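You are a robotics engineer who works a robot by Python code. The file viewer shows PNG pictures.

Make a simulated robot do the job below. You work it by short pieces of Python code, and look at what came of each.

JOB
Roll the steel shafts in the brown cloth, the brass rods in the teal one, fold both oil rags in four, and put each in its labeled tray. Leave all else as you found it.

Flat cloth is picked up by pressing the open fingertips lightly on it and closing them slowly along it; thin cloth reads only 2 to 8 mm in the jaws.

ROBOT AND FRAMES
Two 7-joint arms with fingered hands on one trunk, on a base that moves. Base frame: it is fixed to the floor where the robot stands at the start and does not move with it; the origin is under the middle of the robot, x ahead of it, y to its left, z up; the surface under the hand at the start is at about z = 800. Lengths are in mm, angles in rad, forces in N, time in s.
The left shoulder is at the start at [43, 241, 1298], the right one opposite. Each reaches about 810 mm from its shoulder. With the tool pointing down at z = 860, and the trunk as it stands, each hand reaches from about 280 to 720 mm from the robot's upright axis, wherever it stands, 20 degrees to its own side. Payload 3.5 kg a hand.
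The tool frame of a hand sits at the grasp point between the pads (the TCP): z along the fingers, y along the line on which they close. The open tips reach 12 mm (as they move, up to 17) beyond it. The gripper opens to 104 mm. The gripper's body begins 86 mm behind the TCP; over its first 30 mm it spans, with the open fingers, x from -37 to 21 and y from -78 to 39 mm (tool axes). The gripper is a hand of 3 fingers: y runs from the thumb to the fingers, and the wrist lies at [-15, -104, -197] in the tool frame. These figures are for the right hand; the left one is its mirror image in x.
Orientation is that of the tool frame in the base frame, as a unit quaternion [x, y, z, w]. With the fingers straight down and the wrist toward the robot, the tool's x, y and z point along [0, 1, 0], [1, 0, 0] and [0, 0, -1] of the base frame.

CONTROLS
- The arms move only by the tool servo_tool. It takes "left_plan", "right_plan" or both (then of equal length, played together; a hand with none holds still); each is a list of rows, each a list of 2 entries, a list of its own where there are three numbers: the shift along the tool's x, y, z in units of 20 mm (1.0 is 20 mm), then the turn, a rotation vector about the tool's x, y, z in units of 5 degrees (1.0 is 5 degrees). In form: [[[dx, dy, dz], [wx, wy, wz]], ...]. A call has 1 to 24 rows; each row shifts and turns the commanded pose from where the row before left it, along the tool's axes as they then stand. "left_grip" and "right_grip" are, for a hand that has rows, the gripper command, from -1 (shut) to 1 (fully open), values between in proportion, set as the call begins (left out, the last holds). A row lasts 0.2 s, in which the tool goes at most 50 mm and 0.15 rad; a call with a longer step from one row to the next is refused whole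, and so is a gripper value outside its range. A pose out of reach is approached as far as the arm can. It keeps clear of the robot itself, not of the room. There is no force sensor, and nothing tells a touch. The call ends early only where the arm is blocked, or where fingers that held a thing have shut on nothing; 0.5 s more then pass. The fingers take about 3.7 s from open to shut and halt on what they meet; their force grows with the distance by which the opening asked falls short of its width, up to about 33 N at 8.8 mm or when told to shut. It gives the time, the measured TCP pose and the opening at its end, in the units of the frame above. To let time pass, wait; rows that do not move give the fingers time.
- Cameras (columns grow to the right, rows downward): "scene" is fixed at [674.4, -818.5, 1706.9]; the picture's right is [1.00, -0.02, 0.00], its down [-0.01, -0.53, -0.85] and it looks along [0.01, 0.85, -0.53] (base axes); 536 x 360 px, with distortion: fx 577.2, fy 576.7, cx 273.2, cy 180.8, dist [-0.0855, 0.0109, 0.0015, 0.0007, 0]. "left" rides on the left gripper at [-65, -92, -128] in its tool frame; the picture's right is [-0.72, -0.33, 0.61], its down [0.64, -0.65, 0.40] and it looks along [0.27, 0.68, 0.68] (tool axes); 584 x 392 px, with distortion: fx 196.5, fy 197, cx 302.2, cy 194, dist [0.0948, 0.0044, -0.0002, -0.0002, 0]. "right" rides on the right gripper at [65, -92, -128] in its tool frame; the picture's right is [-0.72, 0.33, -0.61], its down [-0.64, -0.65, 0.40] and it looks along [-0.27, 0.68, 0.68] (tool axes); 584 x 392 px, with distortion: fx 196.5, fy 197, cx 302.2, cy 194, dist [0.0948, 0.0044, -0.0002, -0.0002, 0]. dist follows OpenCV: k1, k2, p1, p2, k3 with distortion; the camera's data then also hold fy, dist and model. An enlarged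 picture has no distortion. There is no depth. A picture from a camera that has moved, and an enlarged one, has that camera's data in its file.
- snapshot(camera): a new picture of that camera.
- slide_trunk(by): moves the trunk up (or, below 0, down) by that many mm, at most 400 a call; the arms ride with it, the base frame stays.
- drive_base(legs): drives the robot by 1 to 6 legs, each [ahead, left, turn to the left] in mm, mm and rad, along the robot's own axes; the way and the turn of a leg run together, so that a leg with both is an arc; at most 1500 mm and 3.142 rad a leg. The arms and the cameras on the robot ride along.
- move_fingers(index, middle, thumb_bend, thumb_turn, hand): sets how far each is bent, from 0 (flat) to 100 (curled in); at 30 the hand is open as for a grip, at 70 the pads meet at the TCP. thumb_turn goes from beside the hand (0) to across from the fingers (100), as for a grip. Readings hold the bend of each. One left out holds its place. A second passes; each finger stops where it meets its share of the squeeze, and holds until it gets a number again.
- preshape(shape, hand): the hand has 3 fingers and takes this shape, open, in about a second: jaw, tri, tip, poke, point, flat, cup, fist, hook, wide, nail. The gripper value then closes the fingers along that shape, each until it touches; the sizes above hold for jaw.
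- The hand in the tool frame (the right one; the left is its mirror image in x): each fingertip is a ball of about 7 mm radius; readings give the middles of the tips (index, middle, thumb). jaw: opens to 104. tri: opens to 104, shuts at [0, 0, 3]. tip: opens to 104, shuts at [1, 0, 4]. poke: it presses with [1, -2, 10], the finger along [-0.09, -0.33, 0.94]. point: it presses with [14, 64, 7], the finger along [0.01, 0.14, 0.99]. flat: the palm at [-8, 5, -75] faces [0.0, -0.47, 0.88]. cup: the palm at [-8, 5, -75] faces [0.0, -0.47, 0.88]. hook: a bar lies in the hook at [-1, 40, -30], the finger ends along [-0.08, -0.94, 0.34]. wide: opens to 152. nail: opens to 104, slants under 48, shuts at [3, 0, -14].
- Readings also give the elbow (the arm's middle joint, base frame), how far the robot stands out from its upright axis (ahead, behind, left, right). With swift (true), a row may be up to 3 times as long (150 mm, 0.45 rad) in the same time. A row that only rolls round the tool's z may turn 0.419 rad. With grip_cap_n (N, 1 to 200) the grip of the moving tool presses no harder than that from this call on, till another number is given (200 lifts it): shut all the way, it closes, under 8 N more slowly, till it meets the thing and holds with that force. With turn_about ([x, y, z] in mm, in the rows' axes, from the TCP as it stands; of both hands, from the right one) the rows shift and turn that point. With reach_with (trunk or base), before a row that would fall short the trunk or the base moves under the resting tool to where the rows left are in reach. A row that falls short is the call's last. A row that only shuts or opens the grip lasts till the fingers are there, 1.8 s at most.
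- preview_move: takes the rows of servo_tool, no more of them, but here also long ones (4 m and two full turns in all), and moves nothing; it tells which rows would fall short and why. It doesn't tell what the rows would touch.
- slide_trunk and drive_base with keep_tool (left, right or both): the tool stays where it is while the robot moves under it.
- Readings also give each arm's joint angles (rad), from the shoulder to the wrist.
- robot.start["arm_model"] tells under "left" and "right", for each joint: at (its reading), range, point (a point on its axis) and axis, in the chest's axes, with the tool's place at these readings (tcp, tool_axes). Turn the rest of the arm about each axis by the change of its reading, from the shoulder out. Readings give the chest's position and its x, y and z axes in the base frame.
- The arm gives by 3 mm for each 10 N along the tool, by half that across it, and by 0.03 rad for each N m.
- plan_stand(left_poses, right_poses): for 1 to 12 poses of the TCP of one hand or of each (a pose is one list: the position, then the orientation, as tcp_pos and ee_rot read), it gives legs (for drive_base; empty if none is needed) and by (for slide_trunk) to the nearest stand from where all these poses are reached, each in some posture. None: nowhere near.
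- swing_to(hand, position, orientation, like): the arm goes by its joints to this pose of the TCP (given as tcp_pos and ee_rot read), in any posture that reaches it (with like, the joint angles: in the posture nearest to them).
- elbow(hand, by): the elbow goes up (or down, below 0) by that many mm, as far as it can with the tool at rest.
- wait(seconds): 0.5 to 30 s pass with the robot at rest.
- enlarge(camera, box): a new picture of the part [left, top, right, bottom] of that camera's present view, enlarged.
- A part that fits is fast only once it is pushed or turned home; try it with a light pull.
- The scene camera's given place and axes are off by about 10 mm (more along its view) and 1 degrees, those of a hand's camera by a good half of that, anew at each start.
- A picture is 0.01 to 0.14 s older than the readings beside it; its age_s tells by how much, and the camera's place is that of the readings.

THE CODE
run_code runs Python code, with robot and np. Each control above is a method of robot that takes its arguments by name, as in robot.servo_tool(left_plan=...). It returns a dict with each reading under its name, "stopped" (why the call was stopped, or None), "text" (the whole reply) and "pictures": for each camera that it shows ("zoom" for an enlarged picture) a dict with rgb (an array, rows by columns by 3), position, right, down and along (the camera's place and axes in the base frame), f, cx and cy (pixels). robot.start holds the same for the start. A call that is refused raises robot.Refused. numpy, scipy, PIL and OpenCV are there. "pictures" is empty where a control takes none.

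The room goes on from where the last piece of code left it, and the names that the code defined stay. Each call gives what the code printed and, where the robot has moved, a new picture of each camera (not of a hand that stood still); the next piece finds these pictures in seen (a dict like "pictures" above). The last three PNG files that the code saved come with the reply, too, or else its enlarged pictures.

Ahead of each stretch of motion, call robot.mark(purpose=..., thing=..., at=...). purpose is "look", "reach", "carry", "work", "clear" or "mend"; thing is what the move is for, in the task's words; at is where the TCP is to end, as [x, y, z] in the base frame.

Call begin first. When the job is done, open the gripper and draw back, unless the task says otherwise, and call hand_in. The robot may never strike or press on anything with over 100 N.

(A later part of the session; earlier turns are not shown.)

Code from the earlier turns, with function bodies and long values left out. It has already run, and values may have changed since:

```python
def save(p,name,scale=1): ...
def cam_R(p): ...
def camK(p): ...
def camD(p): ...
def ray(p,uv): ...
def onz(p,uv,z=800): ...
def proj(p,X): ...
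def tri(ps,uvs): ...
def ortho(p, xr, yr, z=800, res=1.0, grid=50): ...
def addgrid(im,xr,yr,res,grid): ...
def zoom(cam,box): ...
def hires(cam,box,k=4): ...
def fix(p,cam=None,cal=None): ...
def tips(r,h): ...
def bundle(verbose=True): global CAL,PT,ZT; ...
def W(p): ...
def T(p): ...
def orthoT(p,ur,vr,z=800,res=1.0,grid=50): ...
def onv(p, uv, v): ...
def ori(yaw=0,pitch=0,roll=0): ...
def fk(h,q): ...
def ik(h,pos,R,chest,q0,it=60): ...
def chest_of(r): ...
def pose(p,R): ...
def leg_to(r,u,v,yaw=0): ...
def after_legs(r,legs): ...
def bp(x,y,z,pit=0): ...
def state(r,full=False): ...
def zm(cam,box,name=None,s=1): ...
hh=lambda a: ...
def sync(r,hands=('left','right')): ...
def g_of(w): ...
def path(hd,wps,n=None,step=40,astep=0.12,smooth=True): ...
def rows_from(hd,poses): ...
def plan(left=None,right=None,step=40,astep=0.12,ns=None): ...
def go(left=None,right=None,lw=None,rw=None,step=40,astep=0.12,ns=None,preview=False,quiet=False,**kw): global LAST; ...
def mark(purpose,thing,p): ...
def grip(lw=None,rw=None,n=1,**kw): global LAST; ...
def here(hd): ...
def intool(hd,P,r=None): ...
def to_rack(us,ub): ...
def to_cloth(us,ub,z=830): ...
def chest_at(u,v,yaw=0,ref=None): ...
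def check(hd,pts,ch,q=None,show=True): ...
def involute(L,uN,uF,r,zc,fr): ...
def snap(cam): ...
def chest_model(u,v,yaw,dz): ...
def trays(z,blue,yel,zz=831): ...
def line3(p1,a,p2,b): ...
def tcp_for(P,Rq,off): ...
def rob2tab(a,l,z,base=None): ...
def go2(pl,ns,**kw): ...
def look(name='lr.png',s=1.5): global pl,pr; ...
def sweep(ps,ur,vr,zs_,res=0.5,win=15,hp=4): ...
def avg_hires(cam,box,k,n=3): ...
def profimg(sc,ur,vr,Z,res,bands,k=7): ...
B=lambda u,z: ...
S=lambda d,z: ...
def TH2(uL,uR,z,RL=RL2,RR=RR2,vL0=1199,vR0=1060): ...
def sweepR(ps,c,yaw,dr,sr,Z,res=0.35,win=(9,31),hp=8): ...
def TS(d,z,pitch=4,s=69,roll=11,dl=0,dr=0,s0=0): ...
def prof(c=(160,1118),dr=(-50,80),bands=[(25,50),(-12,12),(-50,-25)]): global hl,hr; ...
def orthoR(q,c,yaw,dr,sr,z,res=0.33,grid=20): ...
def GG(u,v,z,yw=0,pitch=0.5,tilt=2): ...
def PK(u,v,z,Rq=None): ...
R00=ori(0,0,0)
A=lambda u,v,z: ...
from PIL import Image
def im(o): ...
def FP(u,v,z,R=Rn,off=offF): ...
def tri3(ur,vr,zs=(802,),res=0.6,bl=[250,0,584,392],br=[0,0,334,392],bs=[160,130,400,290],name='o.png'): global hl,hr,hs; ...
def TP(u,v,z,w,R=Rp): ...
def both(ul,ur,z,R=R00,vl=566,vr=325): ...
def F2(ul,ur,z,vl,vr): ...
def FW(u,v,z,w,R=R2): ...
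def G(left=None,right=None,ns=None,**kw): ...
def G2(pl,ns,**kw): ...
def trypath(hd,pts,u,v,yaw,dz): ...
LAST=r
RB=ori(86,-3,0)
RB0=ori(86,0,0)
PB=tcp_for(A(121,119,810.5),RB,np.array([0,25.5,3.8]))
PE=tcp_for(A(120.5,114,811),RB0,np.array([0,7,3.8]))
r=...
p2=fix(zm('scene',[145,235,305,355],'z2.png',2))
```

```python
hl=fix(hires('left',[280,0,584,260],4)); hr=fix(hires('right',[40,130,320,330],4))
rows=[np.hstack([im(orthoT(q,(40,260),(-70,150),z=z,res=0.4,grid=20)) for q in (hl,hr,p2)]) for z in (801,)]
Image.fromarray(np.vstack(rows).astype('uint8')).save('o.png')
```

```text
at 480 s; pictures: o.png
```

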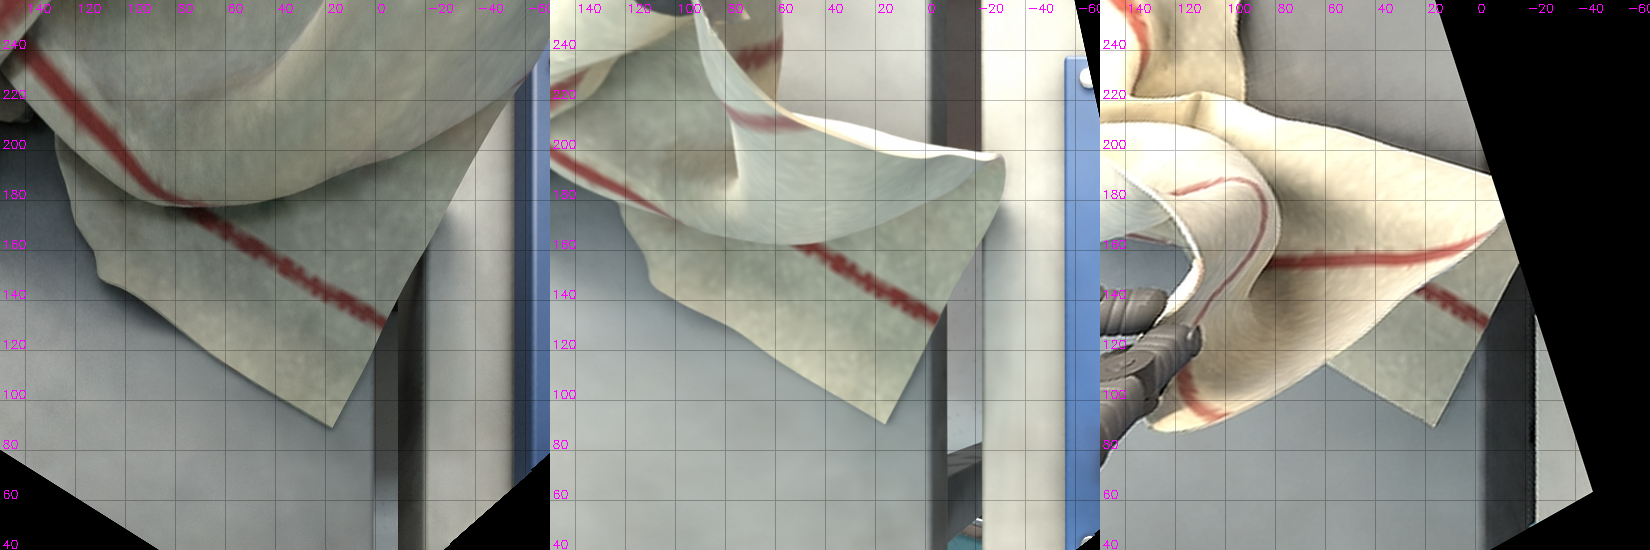

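```python
mark('reach','cream oil rag',A(114,23,810))
r=G(left=[(A(105,45,845),R00),(A(114,23,826),R00),(A(114,23,809.8),R00)],ns=[4,2,3],lw=40)
pa=fix(zm('left',[230,160,380,310],'z1.png',2))
r=G(left=[(A(127,23,810.5),R00),(A(127,23,811.5),R00)],ns=[7,3],lw=0,grip_cap_n=15)
print(r['left_fingertips'])
pa=fix(zm('left',[230,160,380,310],'z2.png',2))
pb=fix(zm('right',[130,170,260,300],'z3.png',2))
```

```text
t 481.7 stopped None base [-286.5  172.7] -0.4
left [114.2  21.5 812.7] ypr [-0.1  0.3 -0.1] w 39.6 bend [54.0, 54.0, 55.0, 100.0] tips [[142.2, 15.8, 809.3], [141.5, 32.7, 809.1], [86.0, 21.8, 809.9]] elbow [  -2.1  315.9 1010. ]
right [189.7   4.6 950.9] ypr [79.9 -0.  -0.4] w 0.0 bend [70.0, 71.0, 70.0, 100.0] tips [[184.9, 8.4, 946.3], [201.7, 5.4, 948.0], [189.8, -3.5, 946.4]] elbow [ -29.9 -257.9 1064. ]
  err {'left': [0.2, -1.5, 2.9]}
t 484.1 stopped None base [-286.4  172.6] -0.4
left [126.9  20.9 813.5] ypr [-0.2  0.  -0.2] w 0.0 bend [70.0, 71.0, 70.0, 100.0] tips [[130.8, 16.1, 809.6], [128.4, 32.6, 809.3], [117.6, 21.5, 809.8]] elbow [   1.  316. 1013.]
right [189.8   4.4 950.6] ypr [79.9  0.1 -0.2] w 0.0 bend [70.0, 71.0, 70.0, 100.0] tips [[185.0, 8.2, 946.0], [201.9, 5.2, 947.6], [189.9, -3.6, 946.1]] elbow [ -29.9 -257.9 1064. ]
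  err {'left': [-0.1, -2.1, 2.0]}
[[-4.8, 3.9, 3.9], [11.7, 1.5, 4.2], [0.5, -9.3, 3.7]]
at 485 s; pictures: scene, left, z1.png, z2.png, z3.png
```

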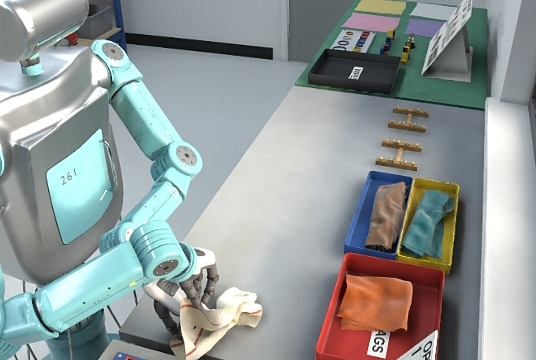

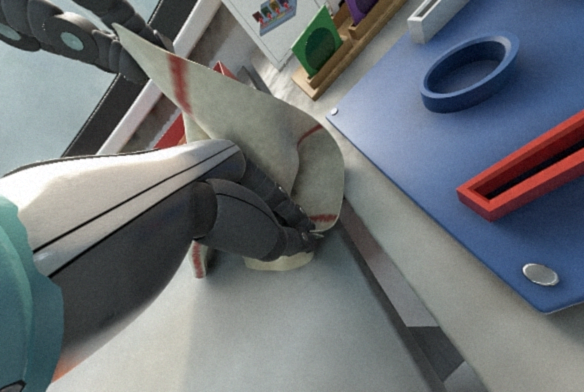

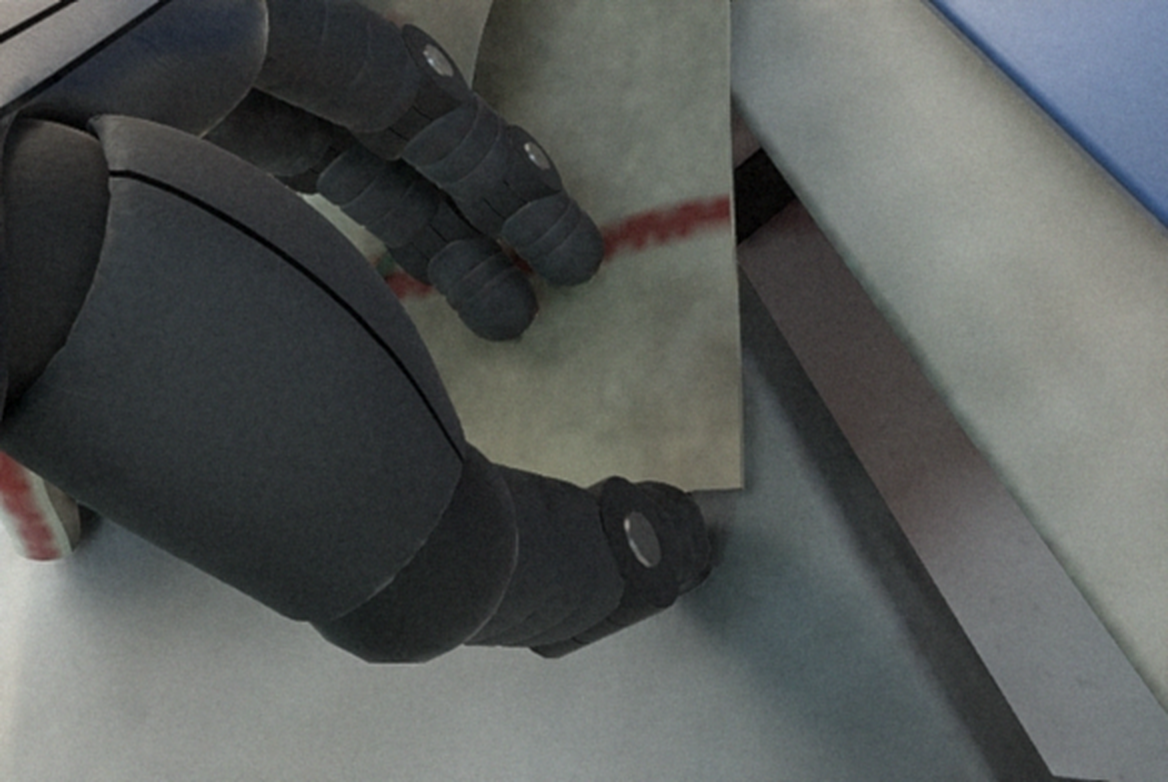

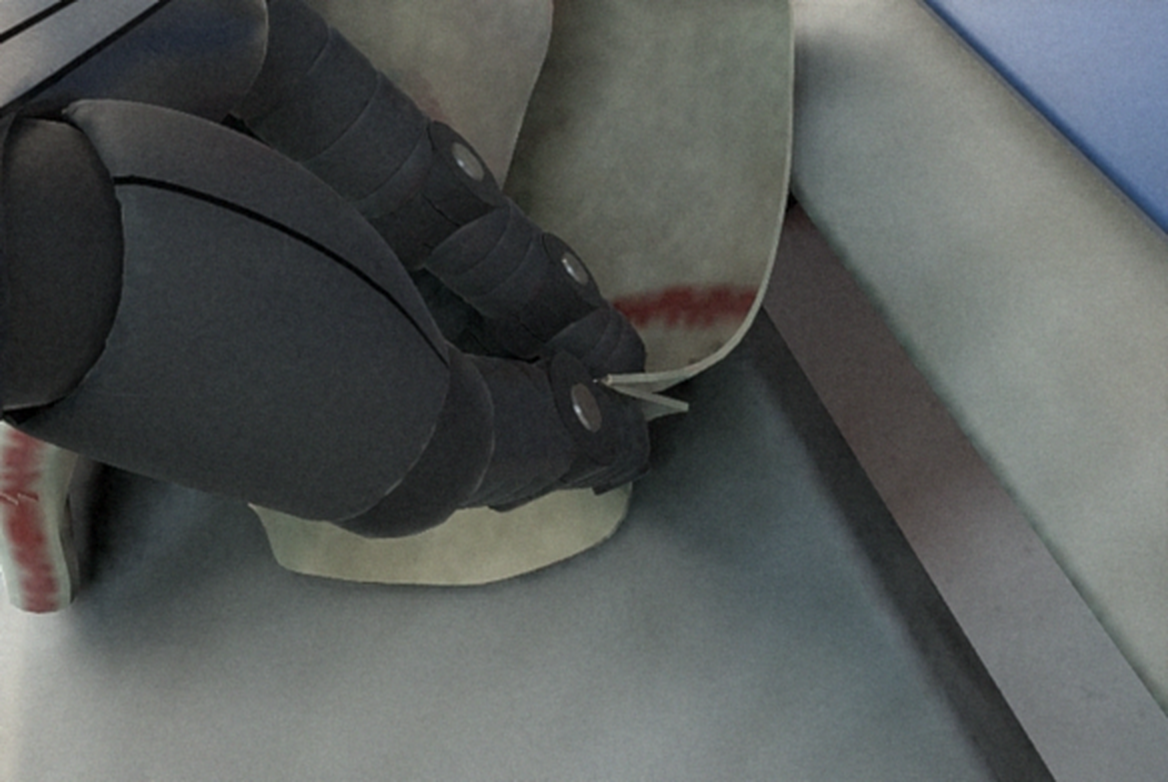

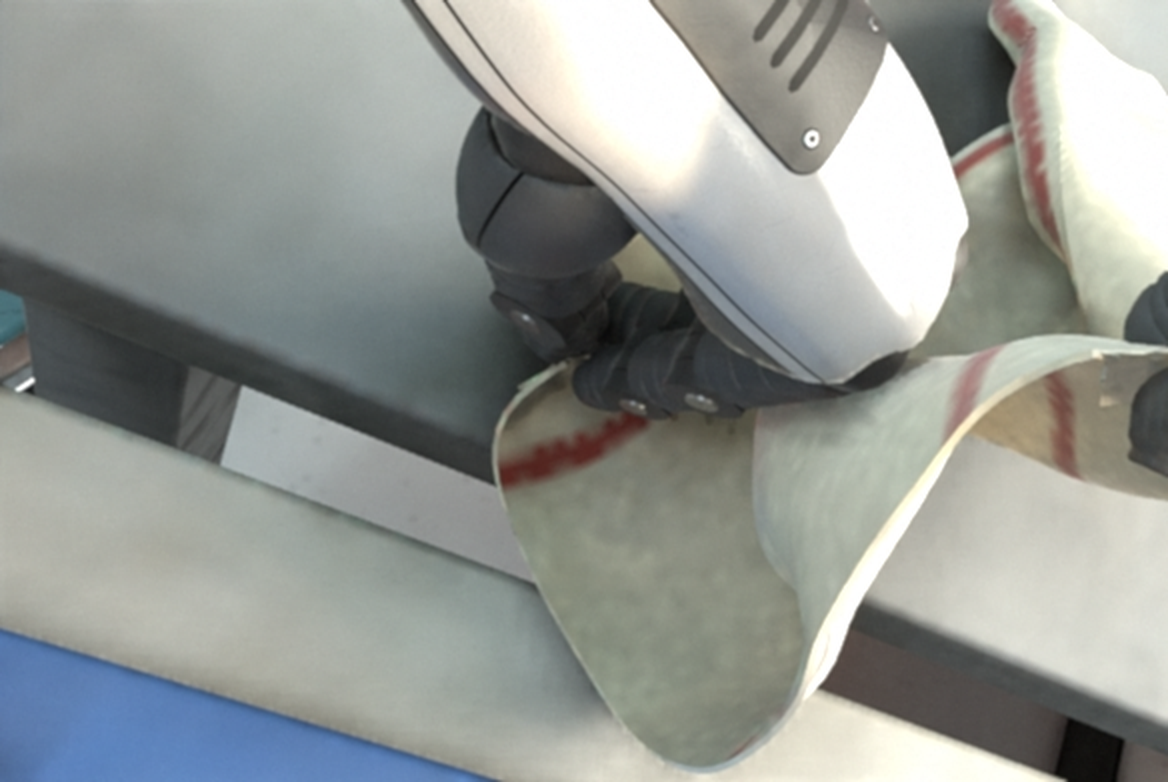

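```python
mark('work','cream oil rag',A(215,200,1125))
pl_=[((A(128,28,826),ori(-2,0,0)),(A(191,6,953),ori(79,0,0))),
     ((A(150,120,870),ori(-20,3,0)),(A(195,18,965),ori(70,4,0))),
     ((A(190,240,1000),ori(-40,12,0)),(A(205,45,1035),ori(55,14,0))),
     ((A(215,318,1125),ori(-50,25,0)),(A(215,80,1125),ori(42,25,0)))]
r=G2(pl_,[2,4,6,6],grip_cap_n=24)
print(r['left_fingertips'],r['right_fingertips'])
look()
p2=fix(zm('scene',[130,140,350,330],'z2.png',2))
```

```text
t 488.6 stopped None base [-286.4  172.6] -0.4
left [ 215.6  316.6 1125.2] ypr [-50.2  24.9  -0.3] w 0.0 bend [70.0, 72.0, 70.0, 100.0] tips [[213.6, 309.1, 1122.2], [223.4, 323.3, 1123.0], [214.5, 321.6, 1120.0]] elbow [ -55.8  667.5 1171. ]
right [ 214.7   79.3 1125.2] ypr [42.1 25.1 -0.1] w 0.0 bend [70.0, 71.0, 70.0, 100.0] tips [[212.7, 86.8, 1122.1], [225.9, 72.4, 1121.9], [212.9, 74.6, 1118.3]] elbow [  -6.9 -244.8 1083. ]
  err {'left': [0.6, -1.4, 0.2], 'right': [-0.3, -0.7, 0.2]}
[[-6.3, 2.8, 4.6], [10.3, -1.1, 1.9], [2.4, -6.4, 2.8]] [[6.9, 1.9, 4.3], [-12.6, 1.9, 4.5], [-2.2, -7.0, 4.3]]
at 490 s; pictures: scene, right, left, lr.png, z2.png
```

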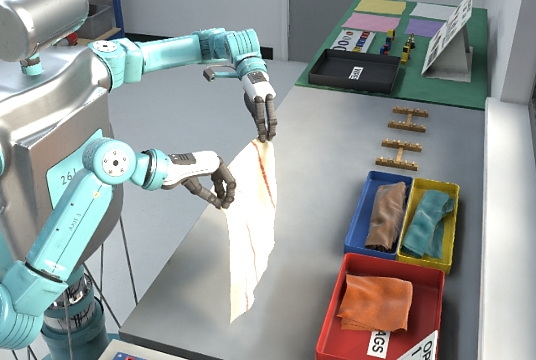

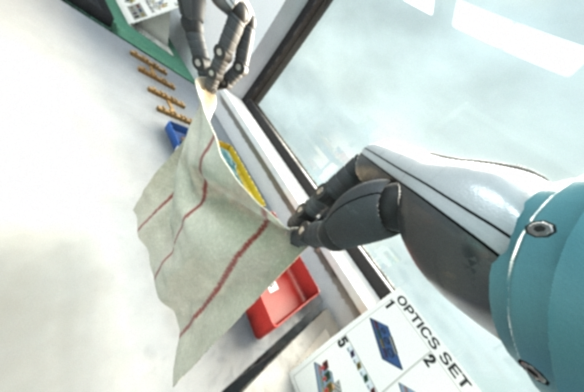

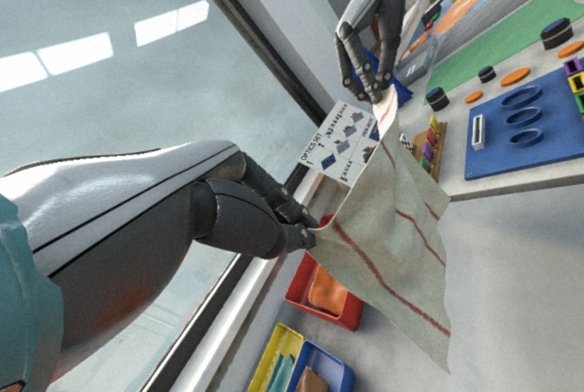

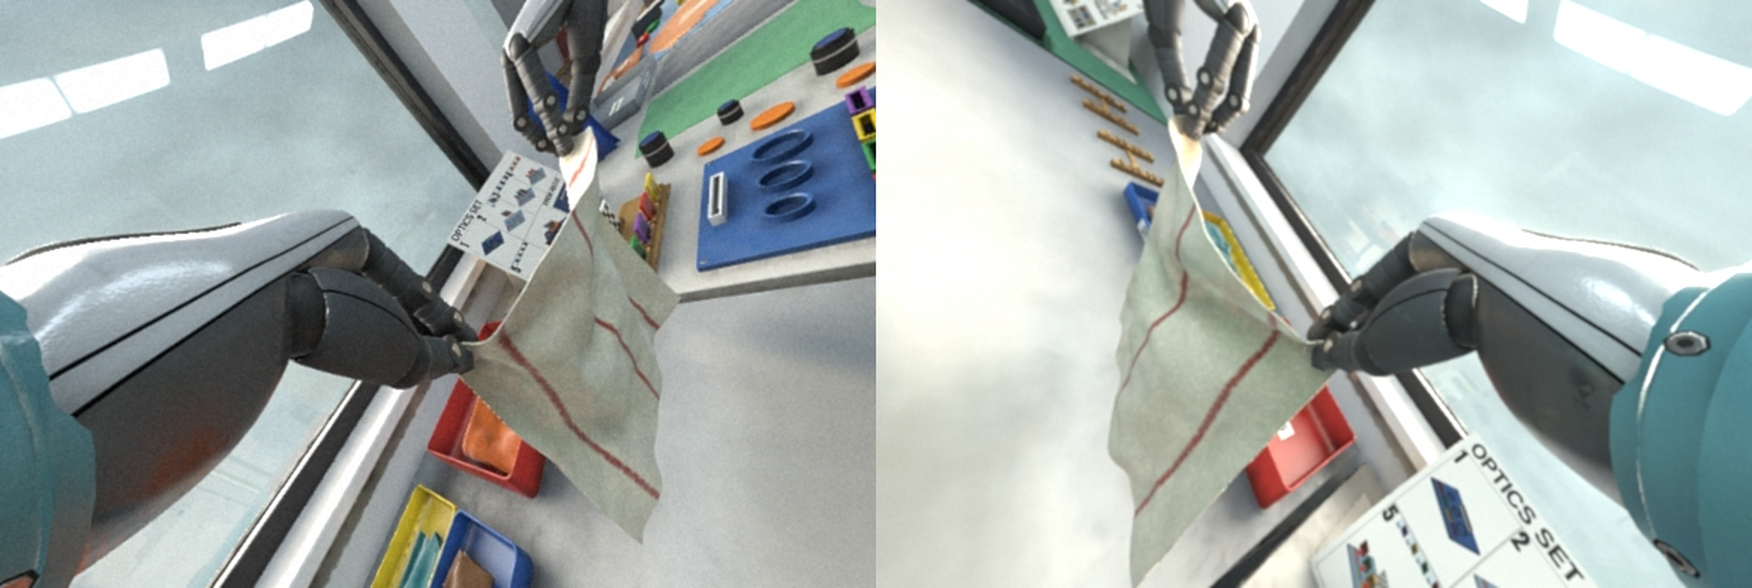

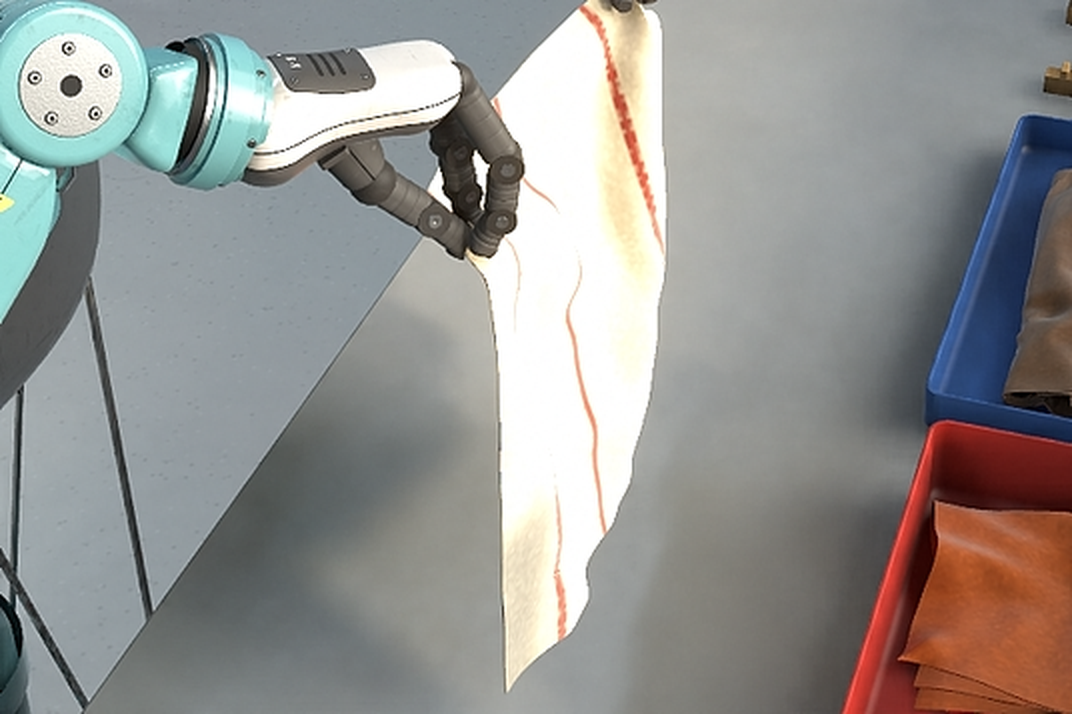

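```python
pa=fix(zm('right',[100,60,330,392],'z1.png',2))
pb=fix(zm('left',[280,70,480,385],'z2.png',2))
pc=fix(zm('scene',[205,120,295,220],'z3.png',2))
```

```text
at 495 s; pictures: z1.png, z2.png, z3.png
```

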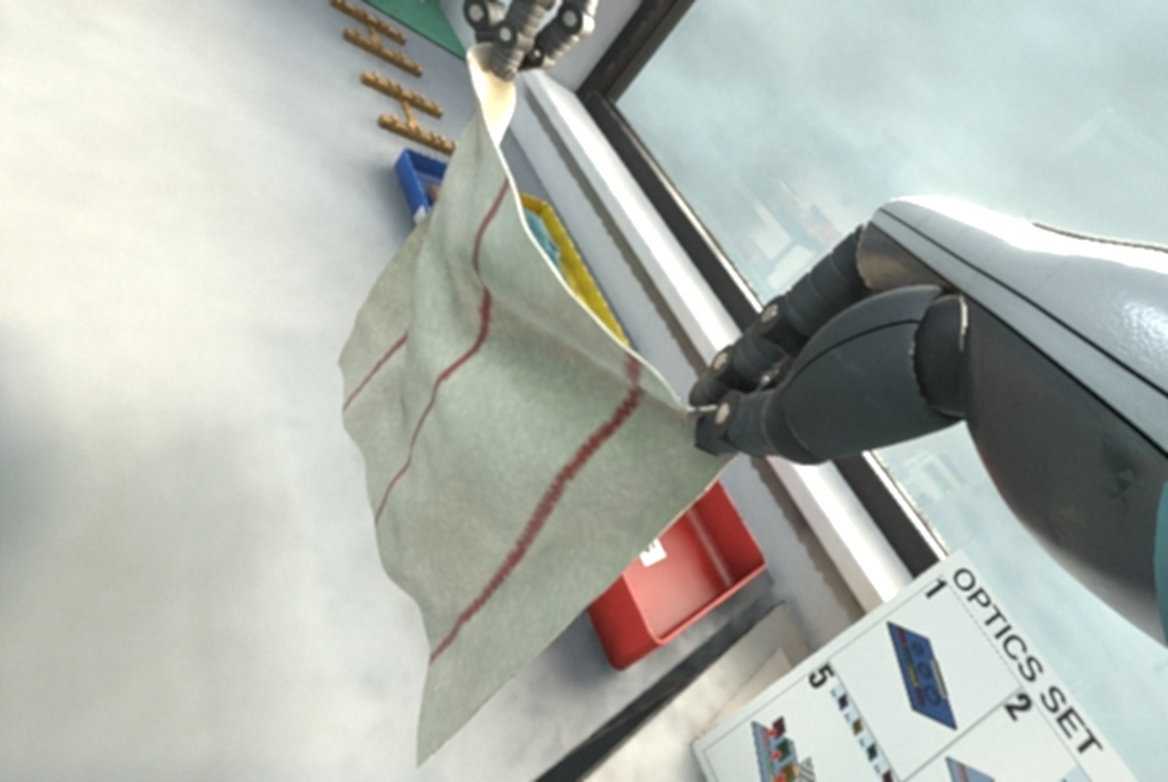

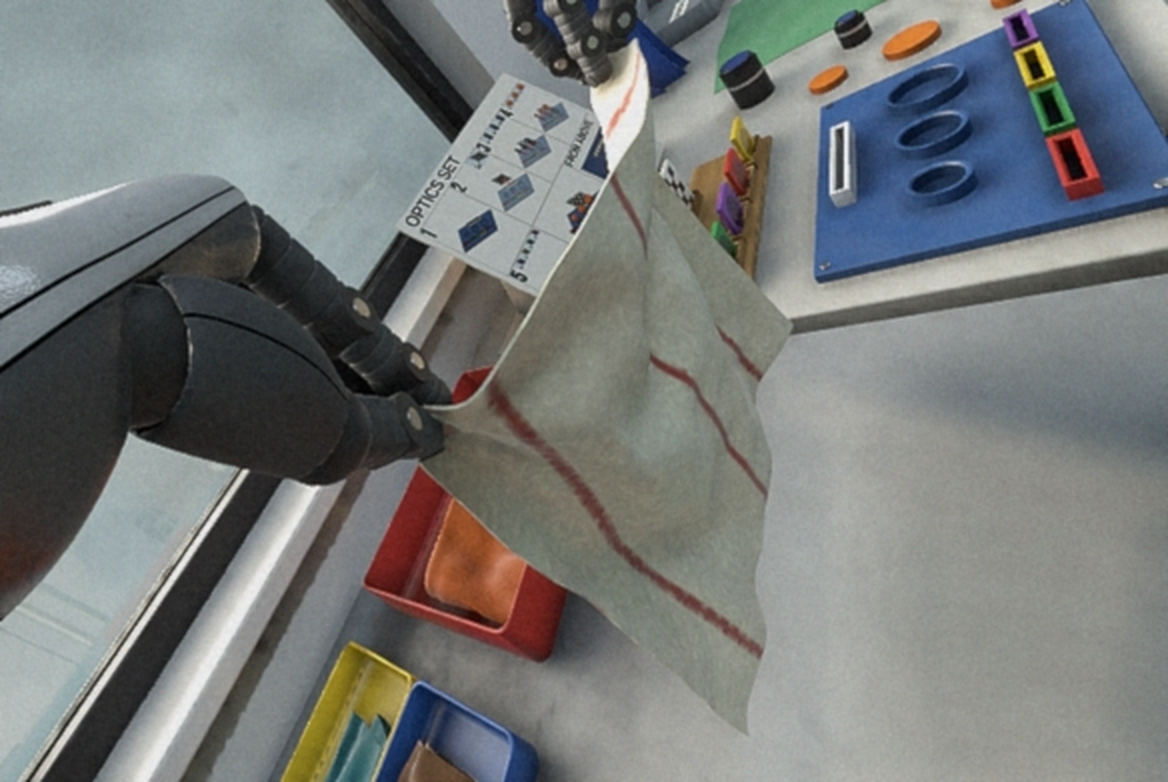

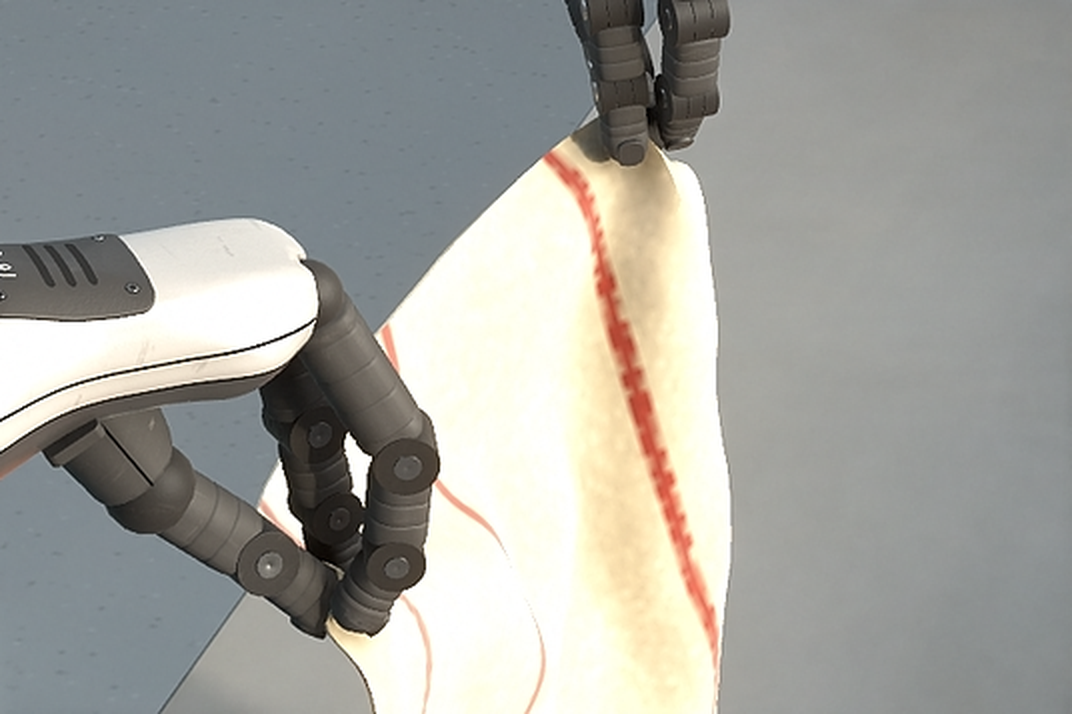

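```python
for n,a,b in [('LR',(416,767),(791,323)),('LL',(338,363),(748,736)),('sR low',(430,661),(759,380)),('sM low',(376,524),(767,494)),('sL low',(342,411),(761,656)),('sM top',(508,180),(613,175))]:
    X=tri([pa,pb],[a,b]); print(n,np.round(T(X[0])),np.round(X[1],1))
X=tri([pa,pc],[(636,353),(262,503)]); print('sR top',np.round(T(X[0])),np.round(X[1],1))
X=tri([pb,pc],[(492,382),(546,153)]); print('sL top',np.round(T(X[0])),np.round(X[1],1))
X=tri([pa,pc],[(508,180),(386,328)]); print('sM top',np.round(T(X[0])),np.round(X[1],1))
```

```text
LR [226.  44. 861.] [1.6 1.6]
LL [241. 321. 847.] [1.2 1.2]
sR low [248.  90. 853.] [1. 1.]
sM low [239. 183. 850.] [0. 0.]
sL low [239. 280. 842.] [0.4 0.4]
sM top [ 180.  200. 1115.] [0.5 0.5]
sR top [ 186.  104. 1121.] [1. 1.]
sL top [ 192.  301. 1118.] [1.1 1.1]
sM top [ 181.  201. 1114.] [0.1 0.1]
at 495 s; pictures: none, as the robot has not moved
```

```python
vc=215;hs_=128
def HP(u,z,pit,vc=vc,hs=hs_,yl=-48,yr=40,du=0): return ((A(u+du,vc+hs,z),ori(yl,pit,0)),(A(u,vc-hs,z),ori(yr,pit,0)))
path=[HP(30,1090,10),HP(100,1060,12),HP(160,1025,14),HP(220,975,16),HP(275,915,18),HP(180,840,12),HP(115,820,10)]
for b in [(-400,210,0,-100)]:
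    trypath('left',[x[0] for x in path],*b); trypath('right',[x[1] for x in path],*b)
```

```text
base -400 210 0 -100
left [30.0, 343.0, 1090.0] err 0.0 0.0 [1.55, 1.04, -1.12, 2.29, 1.39, -1.11, 0.44] elbow [-161.0, 698.0, 1183.0]
left [100.0, 343.0, 1060.0] err 0.0 0.0 [1.48, 0.95, -1.17, 2.04, 1.35, -0.99, 0.26] elbow [-141.0, 681.0, 1163.0]
left [160.0, 343.0, 1025.0] err 0.2 0.0 [1.42, 0.85, -1.2, 1.8, 1.36, -0.87, 0.07] elbow [-123.0, 660.0, 1144.0]
left [220.0, 343.0, 975.0] err 0.0 0.0 [1.35, 0.71, -1.22, 1.48, 1.45, -0.74, -0.19] elbow [-102.0, 628.0, 1120.0]
left [275.0, 343.0, 915.0] err 0.0 0.0 [1.27, 0.51, -1.17, 1.06, 1.65, -0.67, -0.61] elbow [-80.0, 576.0, 1091.0]
left [180.0, 343.0, 840.0] err 0.1 0.0 [1.16, 0.71, -1.35, 1.47, 1.3, -0.54, -0.16] elbow [-121.0, 626.0, 1073.0]
left [115.0, 343.0, 820.0] err 0.1 0.0 [1.08, 0.83, -1.39, 1.73, 0.99, -0.54, 0.15] elbow [-150.0, 653.0, 1068.0]
base -400 210 0 -100
right [30.0, 87.0, 1090.0] err 0.2 0.0 [1.16, 0.76, -0.63, 2.34, 1.14, -1.55, 0.56] elbow [-127.0, -226.0, 1096.0]
right [100.0, 87.0, 1060.0] err 0.0 0.0 [1.09, 0.71, -0.68, 2.11, 1.04, -1.38, 0.35] elbow [-125.0, -214.0, 1077.0]
right [160.0, 87.0, 1025.0] err 0.2 0.0 [1.06, 0.64, -0.71, 1.87, 1.0, -1.21, 0.18] elbow [-120.0, -197.0, 1063.0]
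right [220.0, 87.0, 975.0] err 0.0 0.0 [1.04, 0.55, -0.74, 1.57, 1.0, -1.02, -0.03] elbow [-111.0, -171.0, 1049.0]
right [275.0, 87.0, 915.0] err 0.0 0.0 [1.06, 0.41, -0.77, 1.19, 1.09, -0.81, -0.32] elbow [-96.0, -133.0, 1041.0]
right [180.0, 87.0, 840.0] err 0.0 0.0 [0.81, 0.55, -0.82, 1.55, 0.87, -0.83, -0.05] elbow [-153.0, -172.0, 1000.0]
right [115.0, 87.0, 820.0] err 0.1 0.0 [0.65, 0.65, -0.83, 1.79, 0.72, -0.86, 0.12] elbow [-192.0, -196.0, 986.0]
at 495 s; pictures: none, as the robot has not moved
```

```python
mark('work','cream oil rag',A(275,215,915))
r=robot.drive_base(legs=[leg_to(LAST,-400,210,0)]); LAST=r; state(r); sync(r)
path=[HP(40,1100,12),HP(55,1078,12),HP(110,1056,12),HP(165,1022,14),HP(222,975,16),HP(275,915,18)]
r=G2(path,[4,2,3,3,3,4])
look()
p2=fix(zm('scene',[130,190,330,345],'z2.png',2))
```

```text
t 496.4 stopped None base [-400.4  210.3] -0.1
left [ 102.4  358.2 1125.9] ypr [-49.7  25.   -0. ] w 0.0 bend [70.0, 72.0, 70.0, 100.0] tips [[100.5, 350.7, 1122.9], [110.2, 365.0, 1123.7], [101.3, 363.2, 1120.7]] elbow [-170.6  706.4 1171. ]
right [ 103.5  120.4 1125.5] ypr [42.3 25.1 -0.1] w 0.0 bend [70.0, 71.0, 70.0, 100.0] tips [[102.8, 128.2, 1123.5], [114.7, 113.5, 1122.3], [102.3, 116.4, 1119.2]] elbow [-114.7 -204.5 1083. ]
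Traceback (most recent call last):
  File "code170", line 9, in G2
    def G2(pl,ns,**kw): return G(left=[x[0] for x in pl],right=[x[1] for x in pl],ns=ns,**kw)
                               ~^^^^^^^^^^^^^^^^^^^^^^^^^^^^^^^^^^^^^^^^^^^^^^^^^^^^^^^^^^^^^
  File "code170", line 4, in G
    pv=go(left=left,right=right,ns=ns,preview=True)
  File "code14", line 48, in go
    out=plan(left,right,step,astep,ns); N=len(next(iter(out.values())))
  File "code14", line 36, in plan
    pp={k:path(k,v,step=step,astep=astep) for k,v in d.items()}
          ~~~~^^^^^^^^^^^^^^^^^^^^^^^^^^^
TypeError: 'list' object is not callable
at 497 s; pictures: scene, right, left
```

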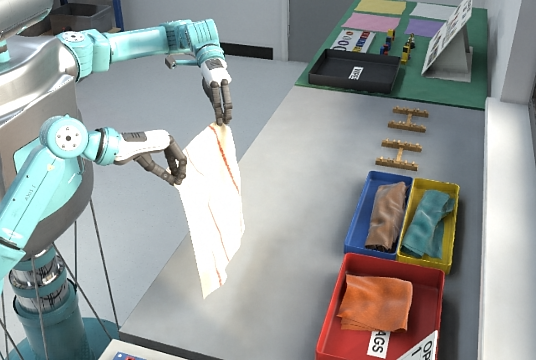

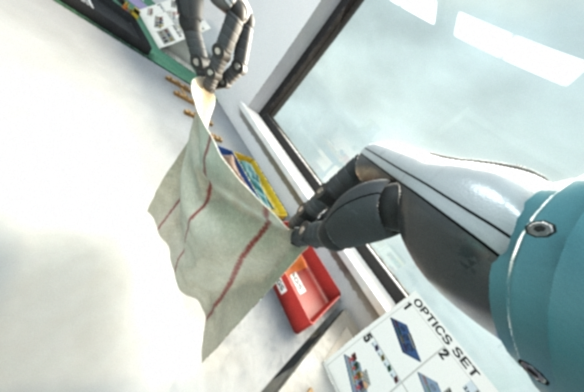

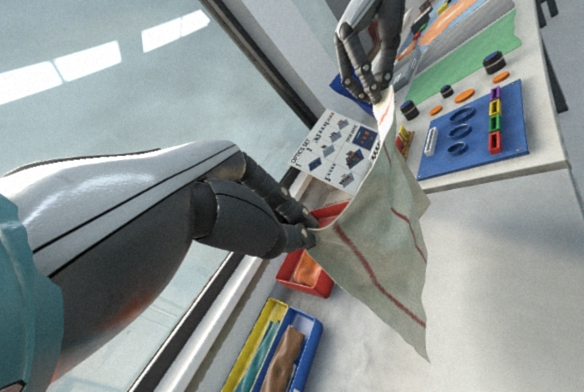

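```python
import linecache
L=linecache.getlines('code14'); i0=[i for i,l in enumerate(L) if l.startswith('def path')][0]; i1=[i for i,l in enumerate(L) if l.startswith('def rows_from')][0]
exec(''.join(L[i0:i1]))
vc=225
way=[HP(u,z,pt,vc=vc) for u,z,pt in [(45,1100,14),(58,1078,14),(112,1056,14),(166,1022,14),(222,975,16),(275,915,18)]]
r=G2(way,[4,2,3,3,3,4])
look()
p2=fix(zm('scene',[130,190,330,345],'z2.png',2))
```

```text
t 504.6 stopped None base [-400.9  210.5] -0.1
left [274.7 351.1 915.4] ypr [-48.2  18.   -0.3] w 0.0 bend [70.0, 72.0, 70.0, 100.0] tips [[272.7, 343.8, 911.9], [282.1, 358.2, 913.2], [272.9, 355.2, 910.5]] elbow [ -81.7  579.4 1086. ]
right [273.8  98.  914.4] ypr [39.7 17.8  0.4] w 0.0 bend [69.0, 71.0, 70.0, 100.0] tips [[274.1, 105.5, 912.3], [284.2, 90.4, 910.6], [271.7, 93.6, 908.6]] elbow [ -93.5 -127.5 1042. ]
  err {'left': [-0.3, -1.9, 0.4], 'right': [-1.2, 1.0, -0.6]}
at 505 s; pictures: scene, right, left, lr.png, z2.png
```

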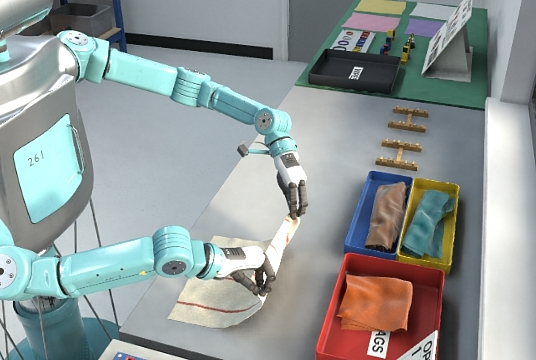

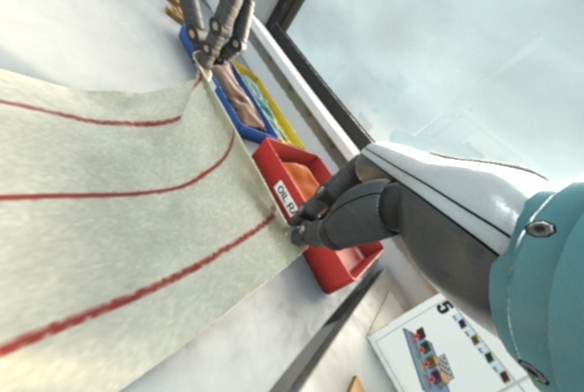

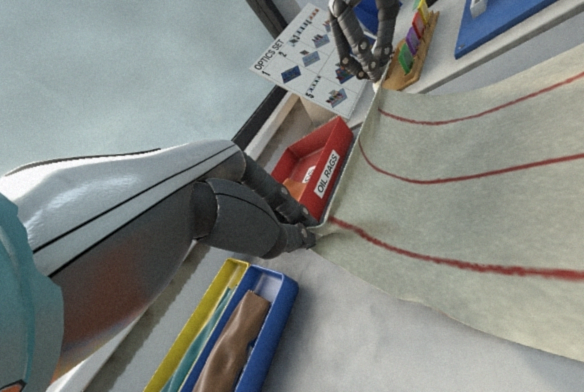

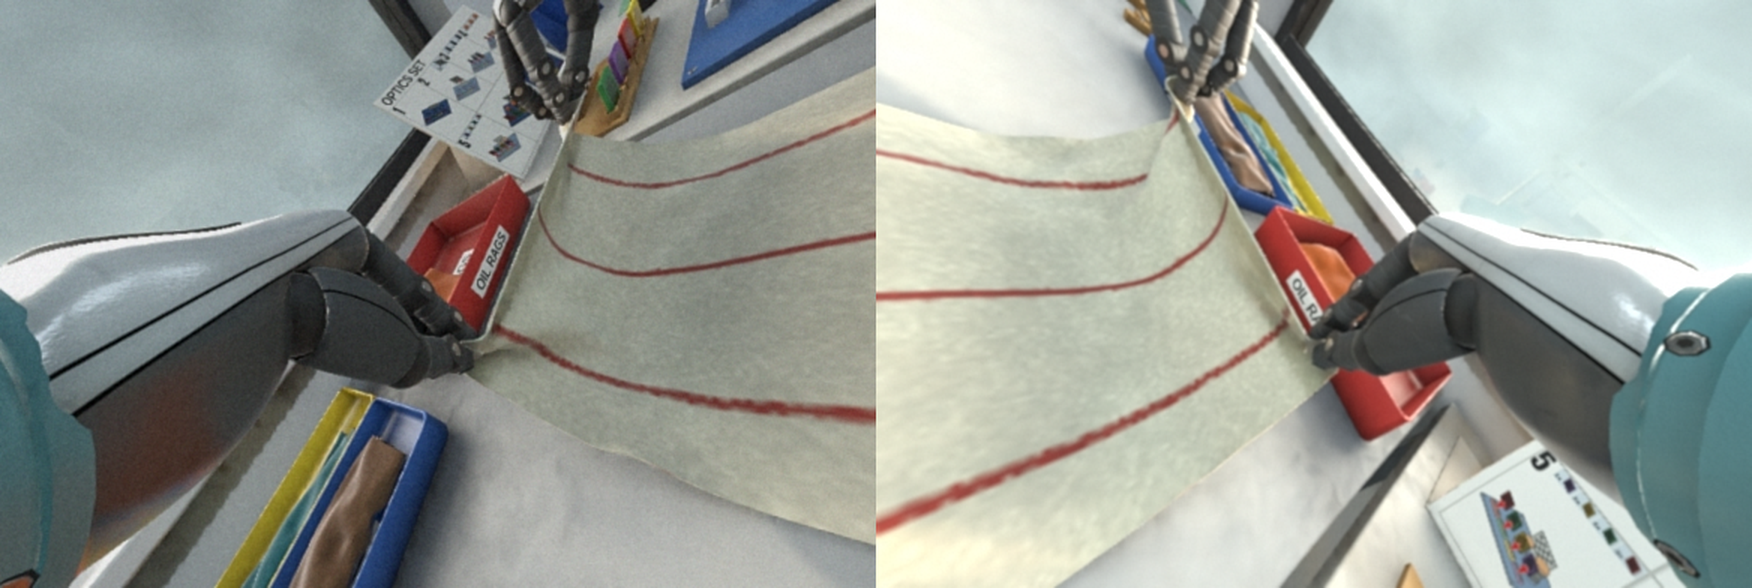

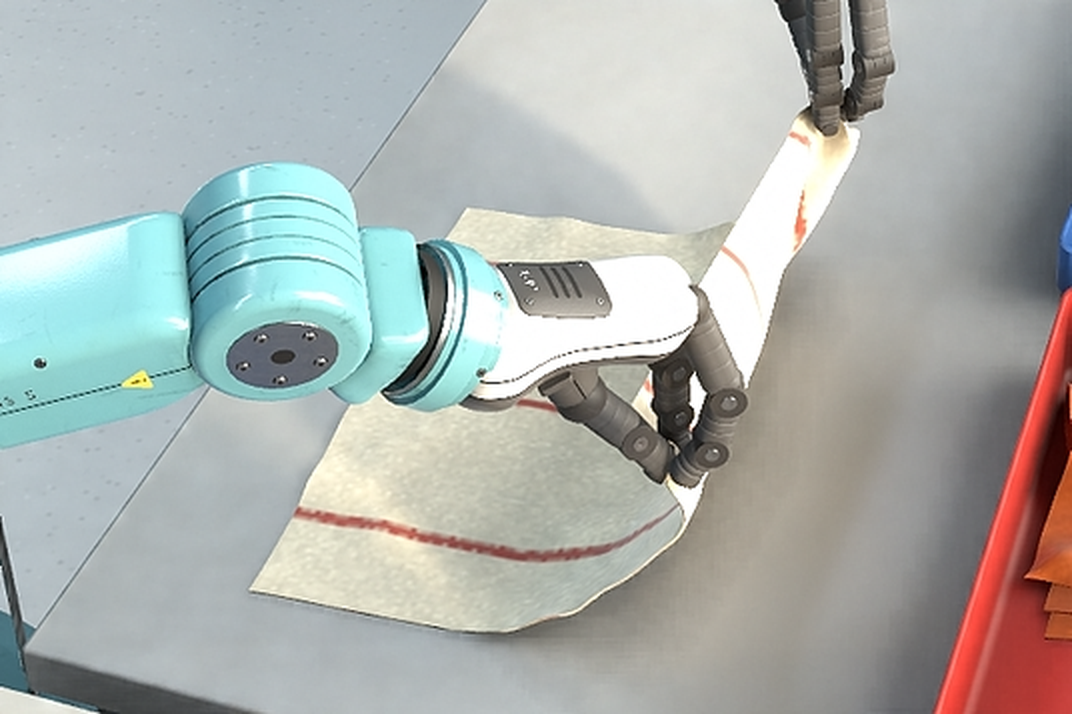

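```python
for uv in [(249,590),(295,510),(467,208),(400,618),(490,632)]:
    print(uv,np.round(T(onz(p2,[uv],801)[0])))
pts=[(249,590),(400,618),(490,632),(540,626),(575,612),(620,585),(660,558),(683,535),(682,510),(668,485)]
for v in (72,80):
    P=np.array([onv(p2,[q],v)[0] for q in pts]); 
    if abs(P[0][1]-v)>2: P=np.array([T(x) for x in P])
    print(v,np.round(P[:,[0,2]]).tolist(),np.linalg.norm(np.diff(P,axis=0),axis=1).sum())
pa=fix(zm('right',[160,0,260,110],'z1.png',2))
pb=fix(zm('left',[330,30,430,130],'z2.png',2))
pc=fix(zm('scene',[260,195,320,245],'z3.png',2))
```

```text
(249, 590) [ 81.  60. 801.]
(295, 510) [ 79. 113. 801.]
(467, 208) [ 68. 349. 801.]
(400, 618) [154.  66. 801.]
(490, 632) [196.  71. 801.]
72 [[74.0, 787.0], [151.0, 794.0], [196.0, 800.0], [220.0, 812.0], [238.0, 826.0], [259.0, 850.0], [278.0, 873.0], [289.0, 890.0], [289.0, 904.0], [283.0, 917.0]] 282.6542744372318
80 [[69.0, 777.0], [147.0, 784.0], [192.0, 790.0], [217.0, 802.0], [234.0, 817.0], [256.0, 841.0], [275.0, 864.0], [286.0, 881.0], [286.0, 896.0], [280.0, 908.0]] 285.66613116530255
at 505 s; pictures: z1.png, z2.png, z3.png
```

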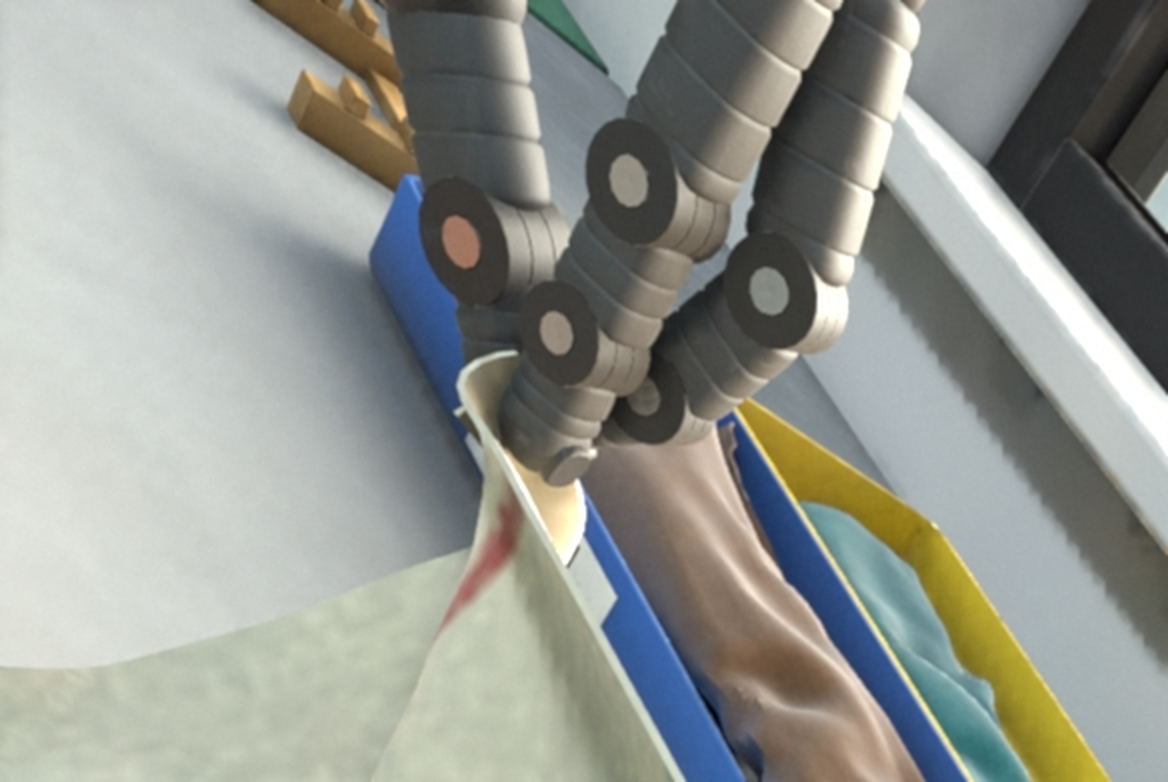

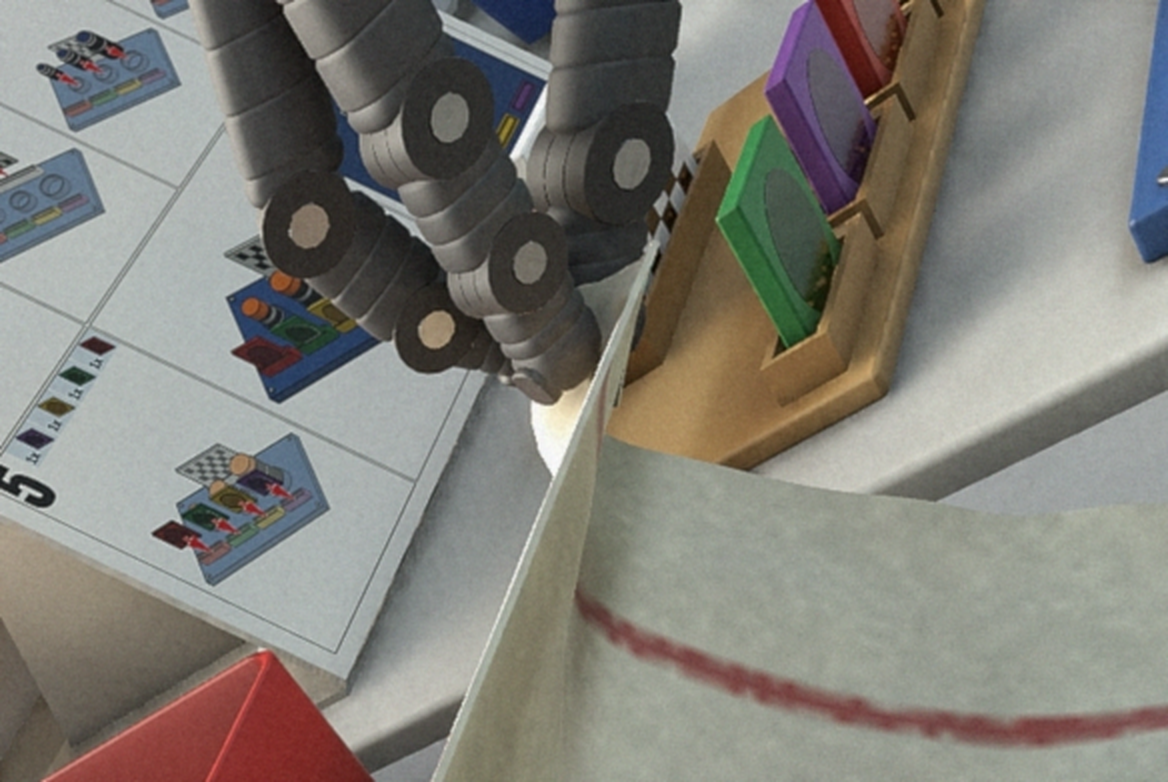

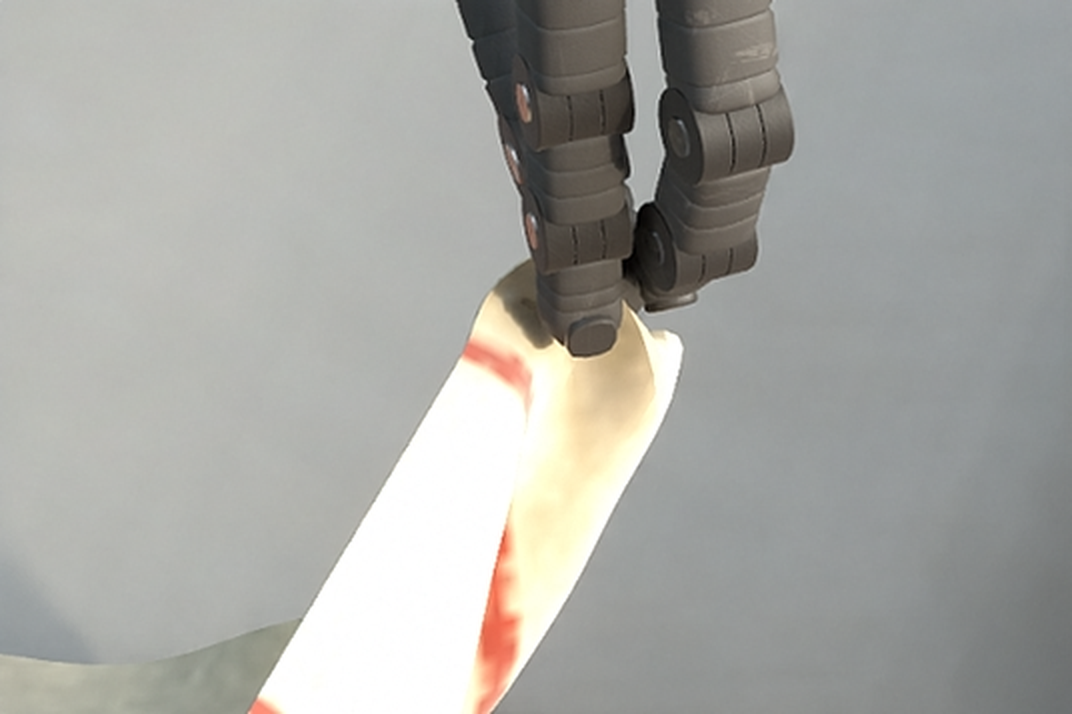

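```python
def H2(ul,vl,ur,vr,z,pit,yl=-45,yr=40): return ((A(ul,vl,z),ori(yl,pit,0)),(A(ur,vr,z),ori(yr,pit,0)))
mark('work','cream oil rag',A(92,72,820))
r=G2([H2(258,348,262,96,903,17),H2(208,340,216,88,868,15,-42,42),H2(156,333,166,81,840,14,-40,42),H2(100,327,112,75,828,14,-40,42)],[1,3,3,3])
tri3((30,270),(30,390),(802,815),bl=[250,0,584,392],br=[0,0,334,392],bs=[130,200,330,345])
p2=fix(zm('scene',[130,200,330,345],'z2.png',2))
```

```text
t 507.3 stopped None base [-400.9  210.5] -0.1
left [100.1 327.3 828. ] ypr [-39.8  13.8  -0.1] w 0.0 bend [70.0, 72.0, 70.0, 100.0] tips [[99.0, 320.1, 824.2], [106.2, 335.7, 825.9], [97.5, 331.5, 823.5]] elbow [-175.2  652.  1033. ]
right [112.1  75.5 827.8] ypr [41.9 14.1 -0.2] w 0.0 bend [69.0, 71.0, 70.0, 100.0] tips [[112.1, 82.8, 825.3], [122.7, 68.1, 823.9], [110.0, 70.7, 822.3]] elbow [-209.6 -208.4  986. ]
  err {'left': [0.1, 0.3, 0.0], 'right': [0.1, 0.5, -0.2]}
at 507 s; pictures: scene, right, left, o.png, z2.png
```

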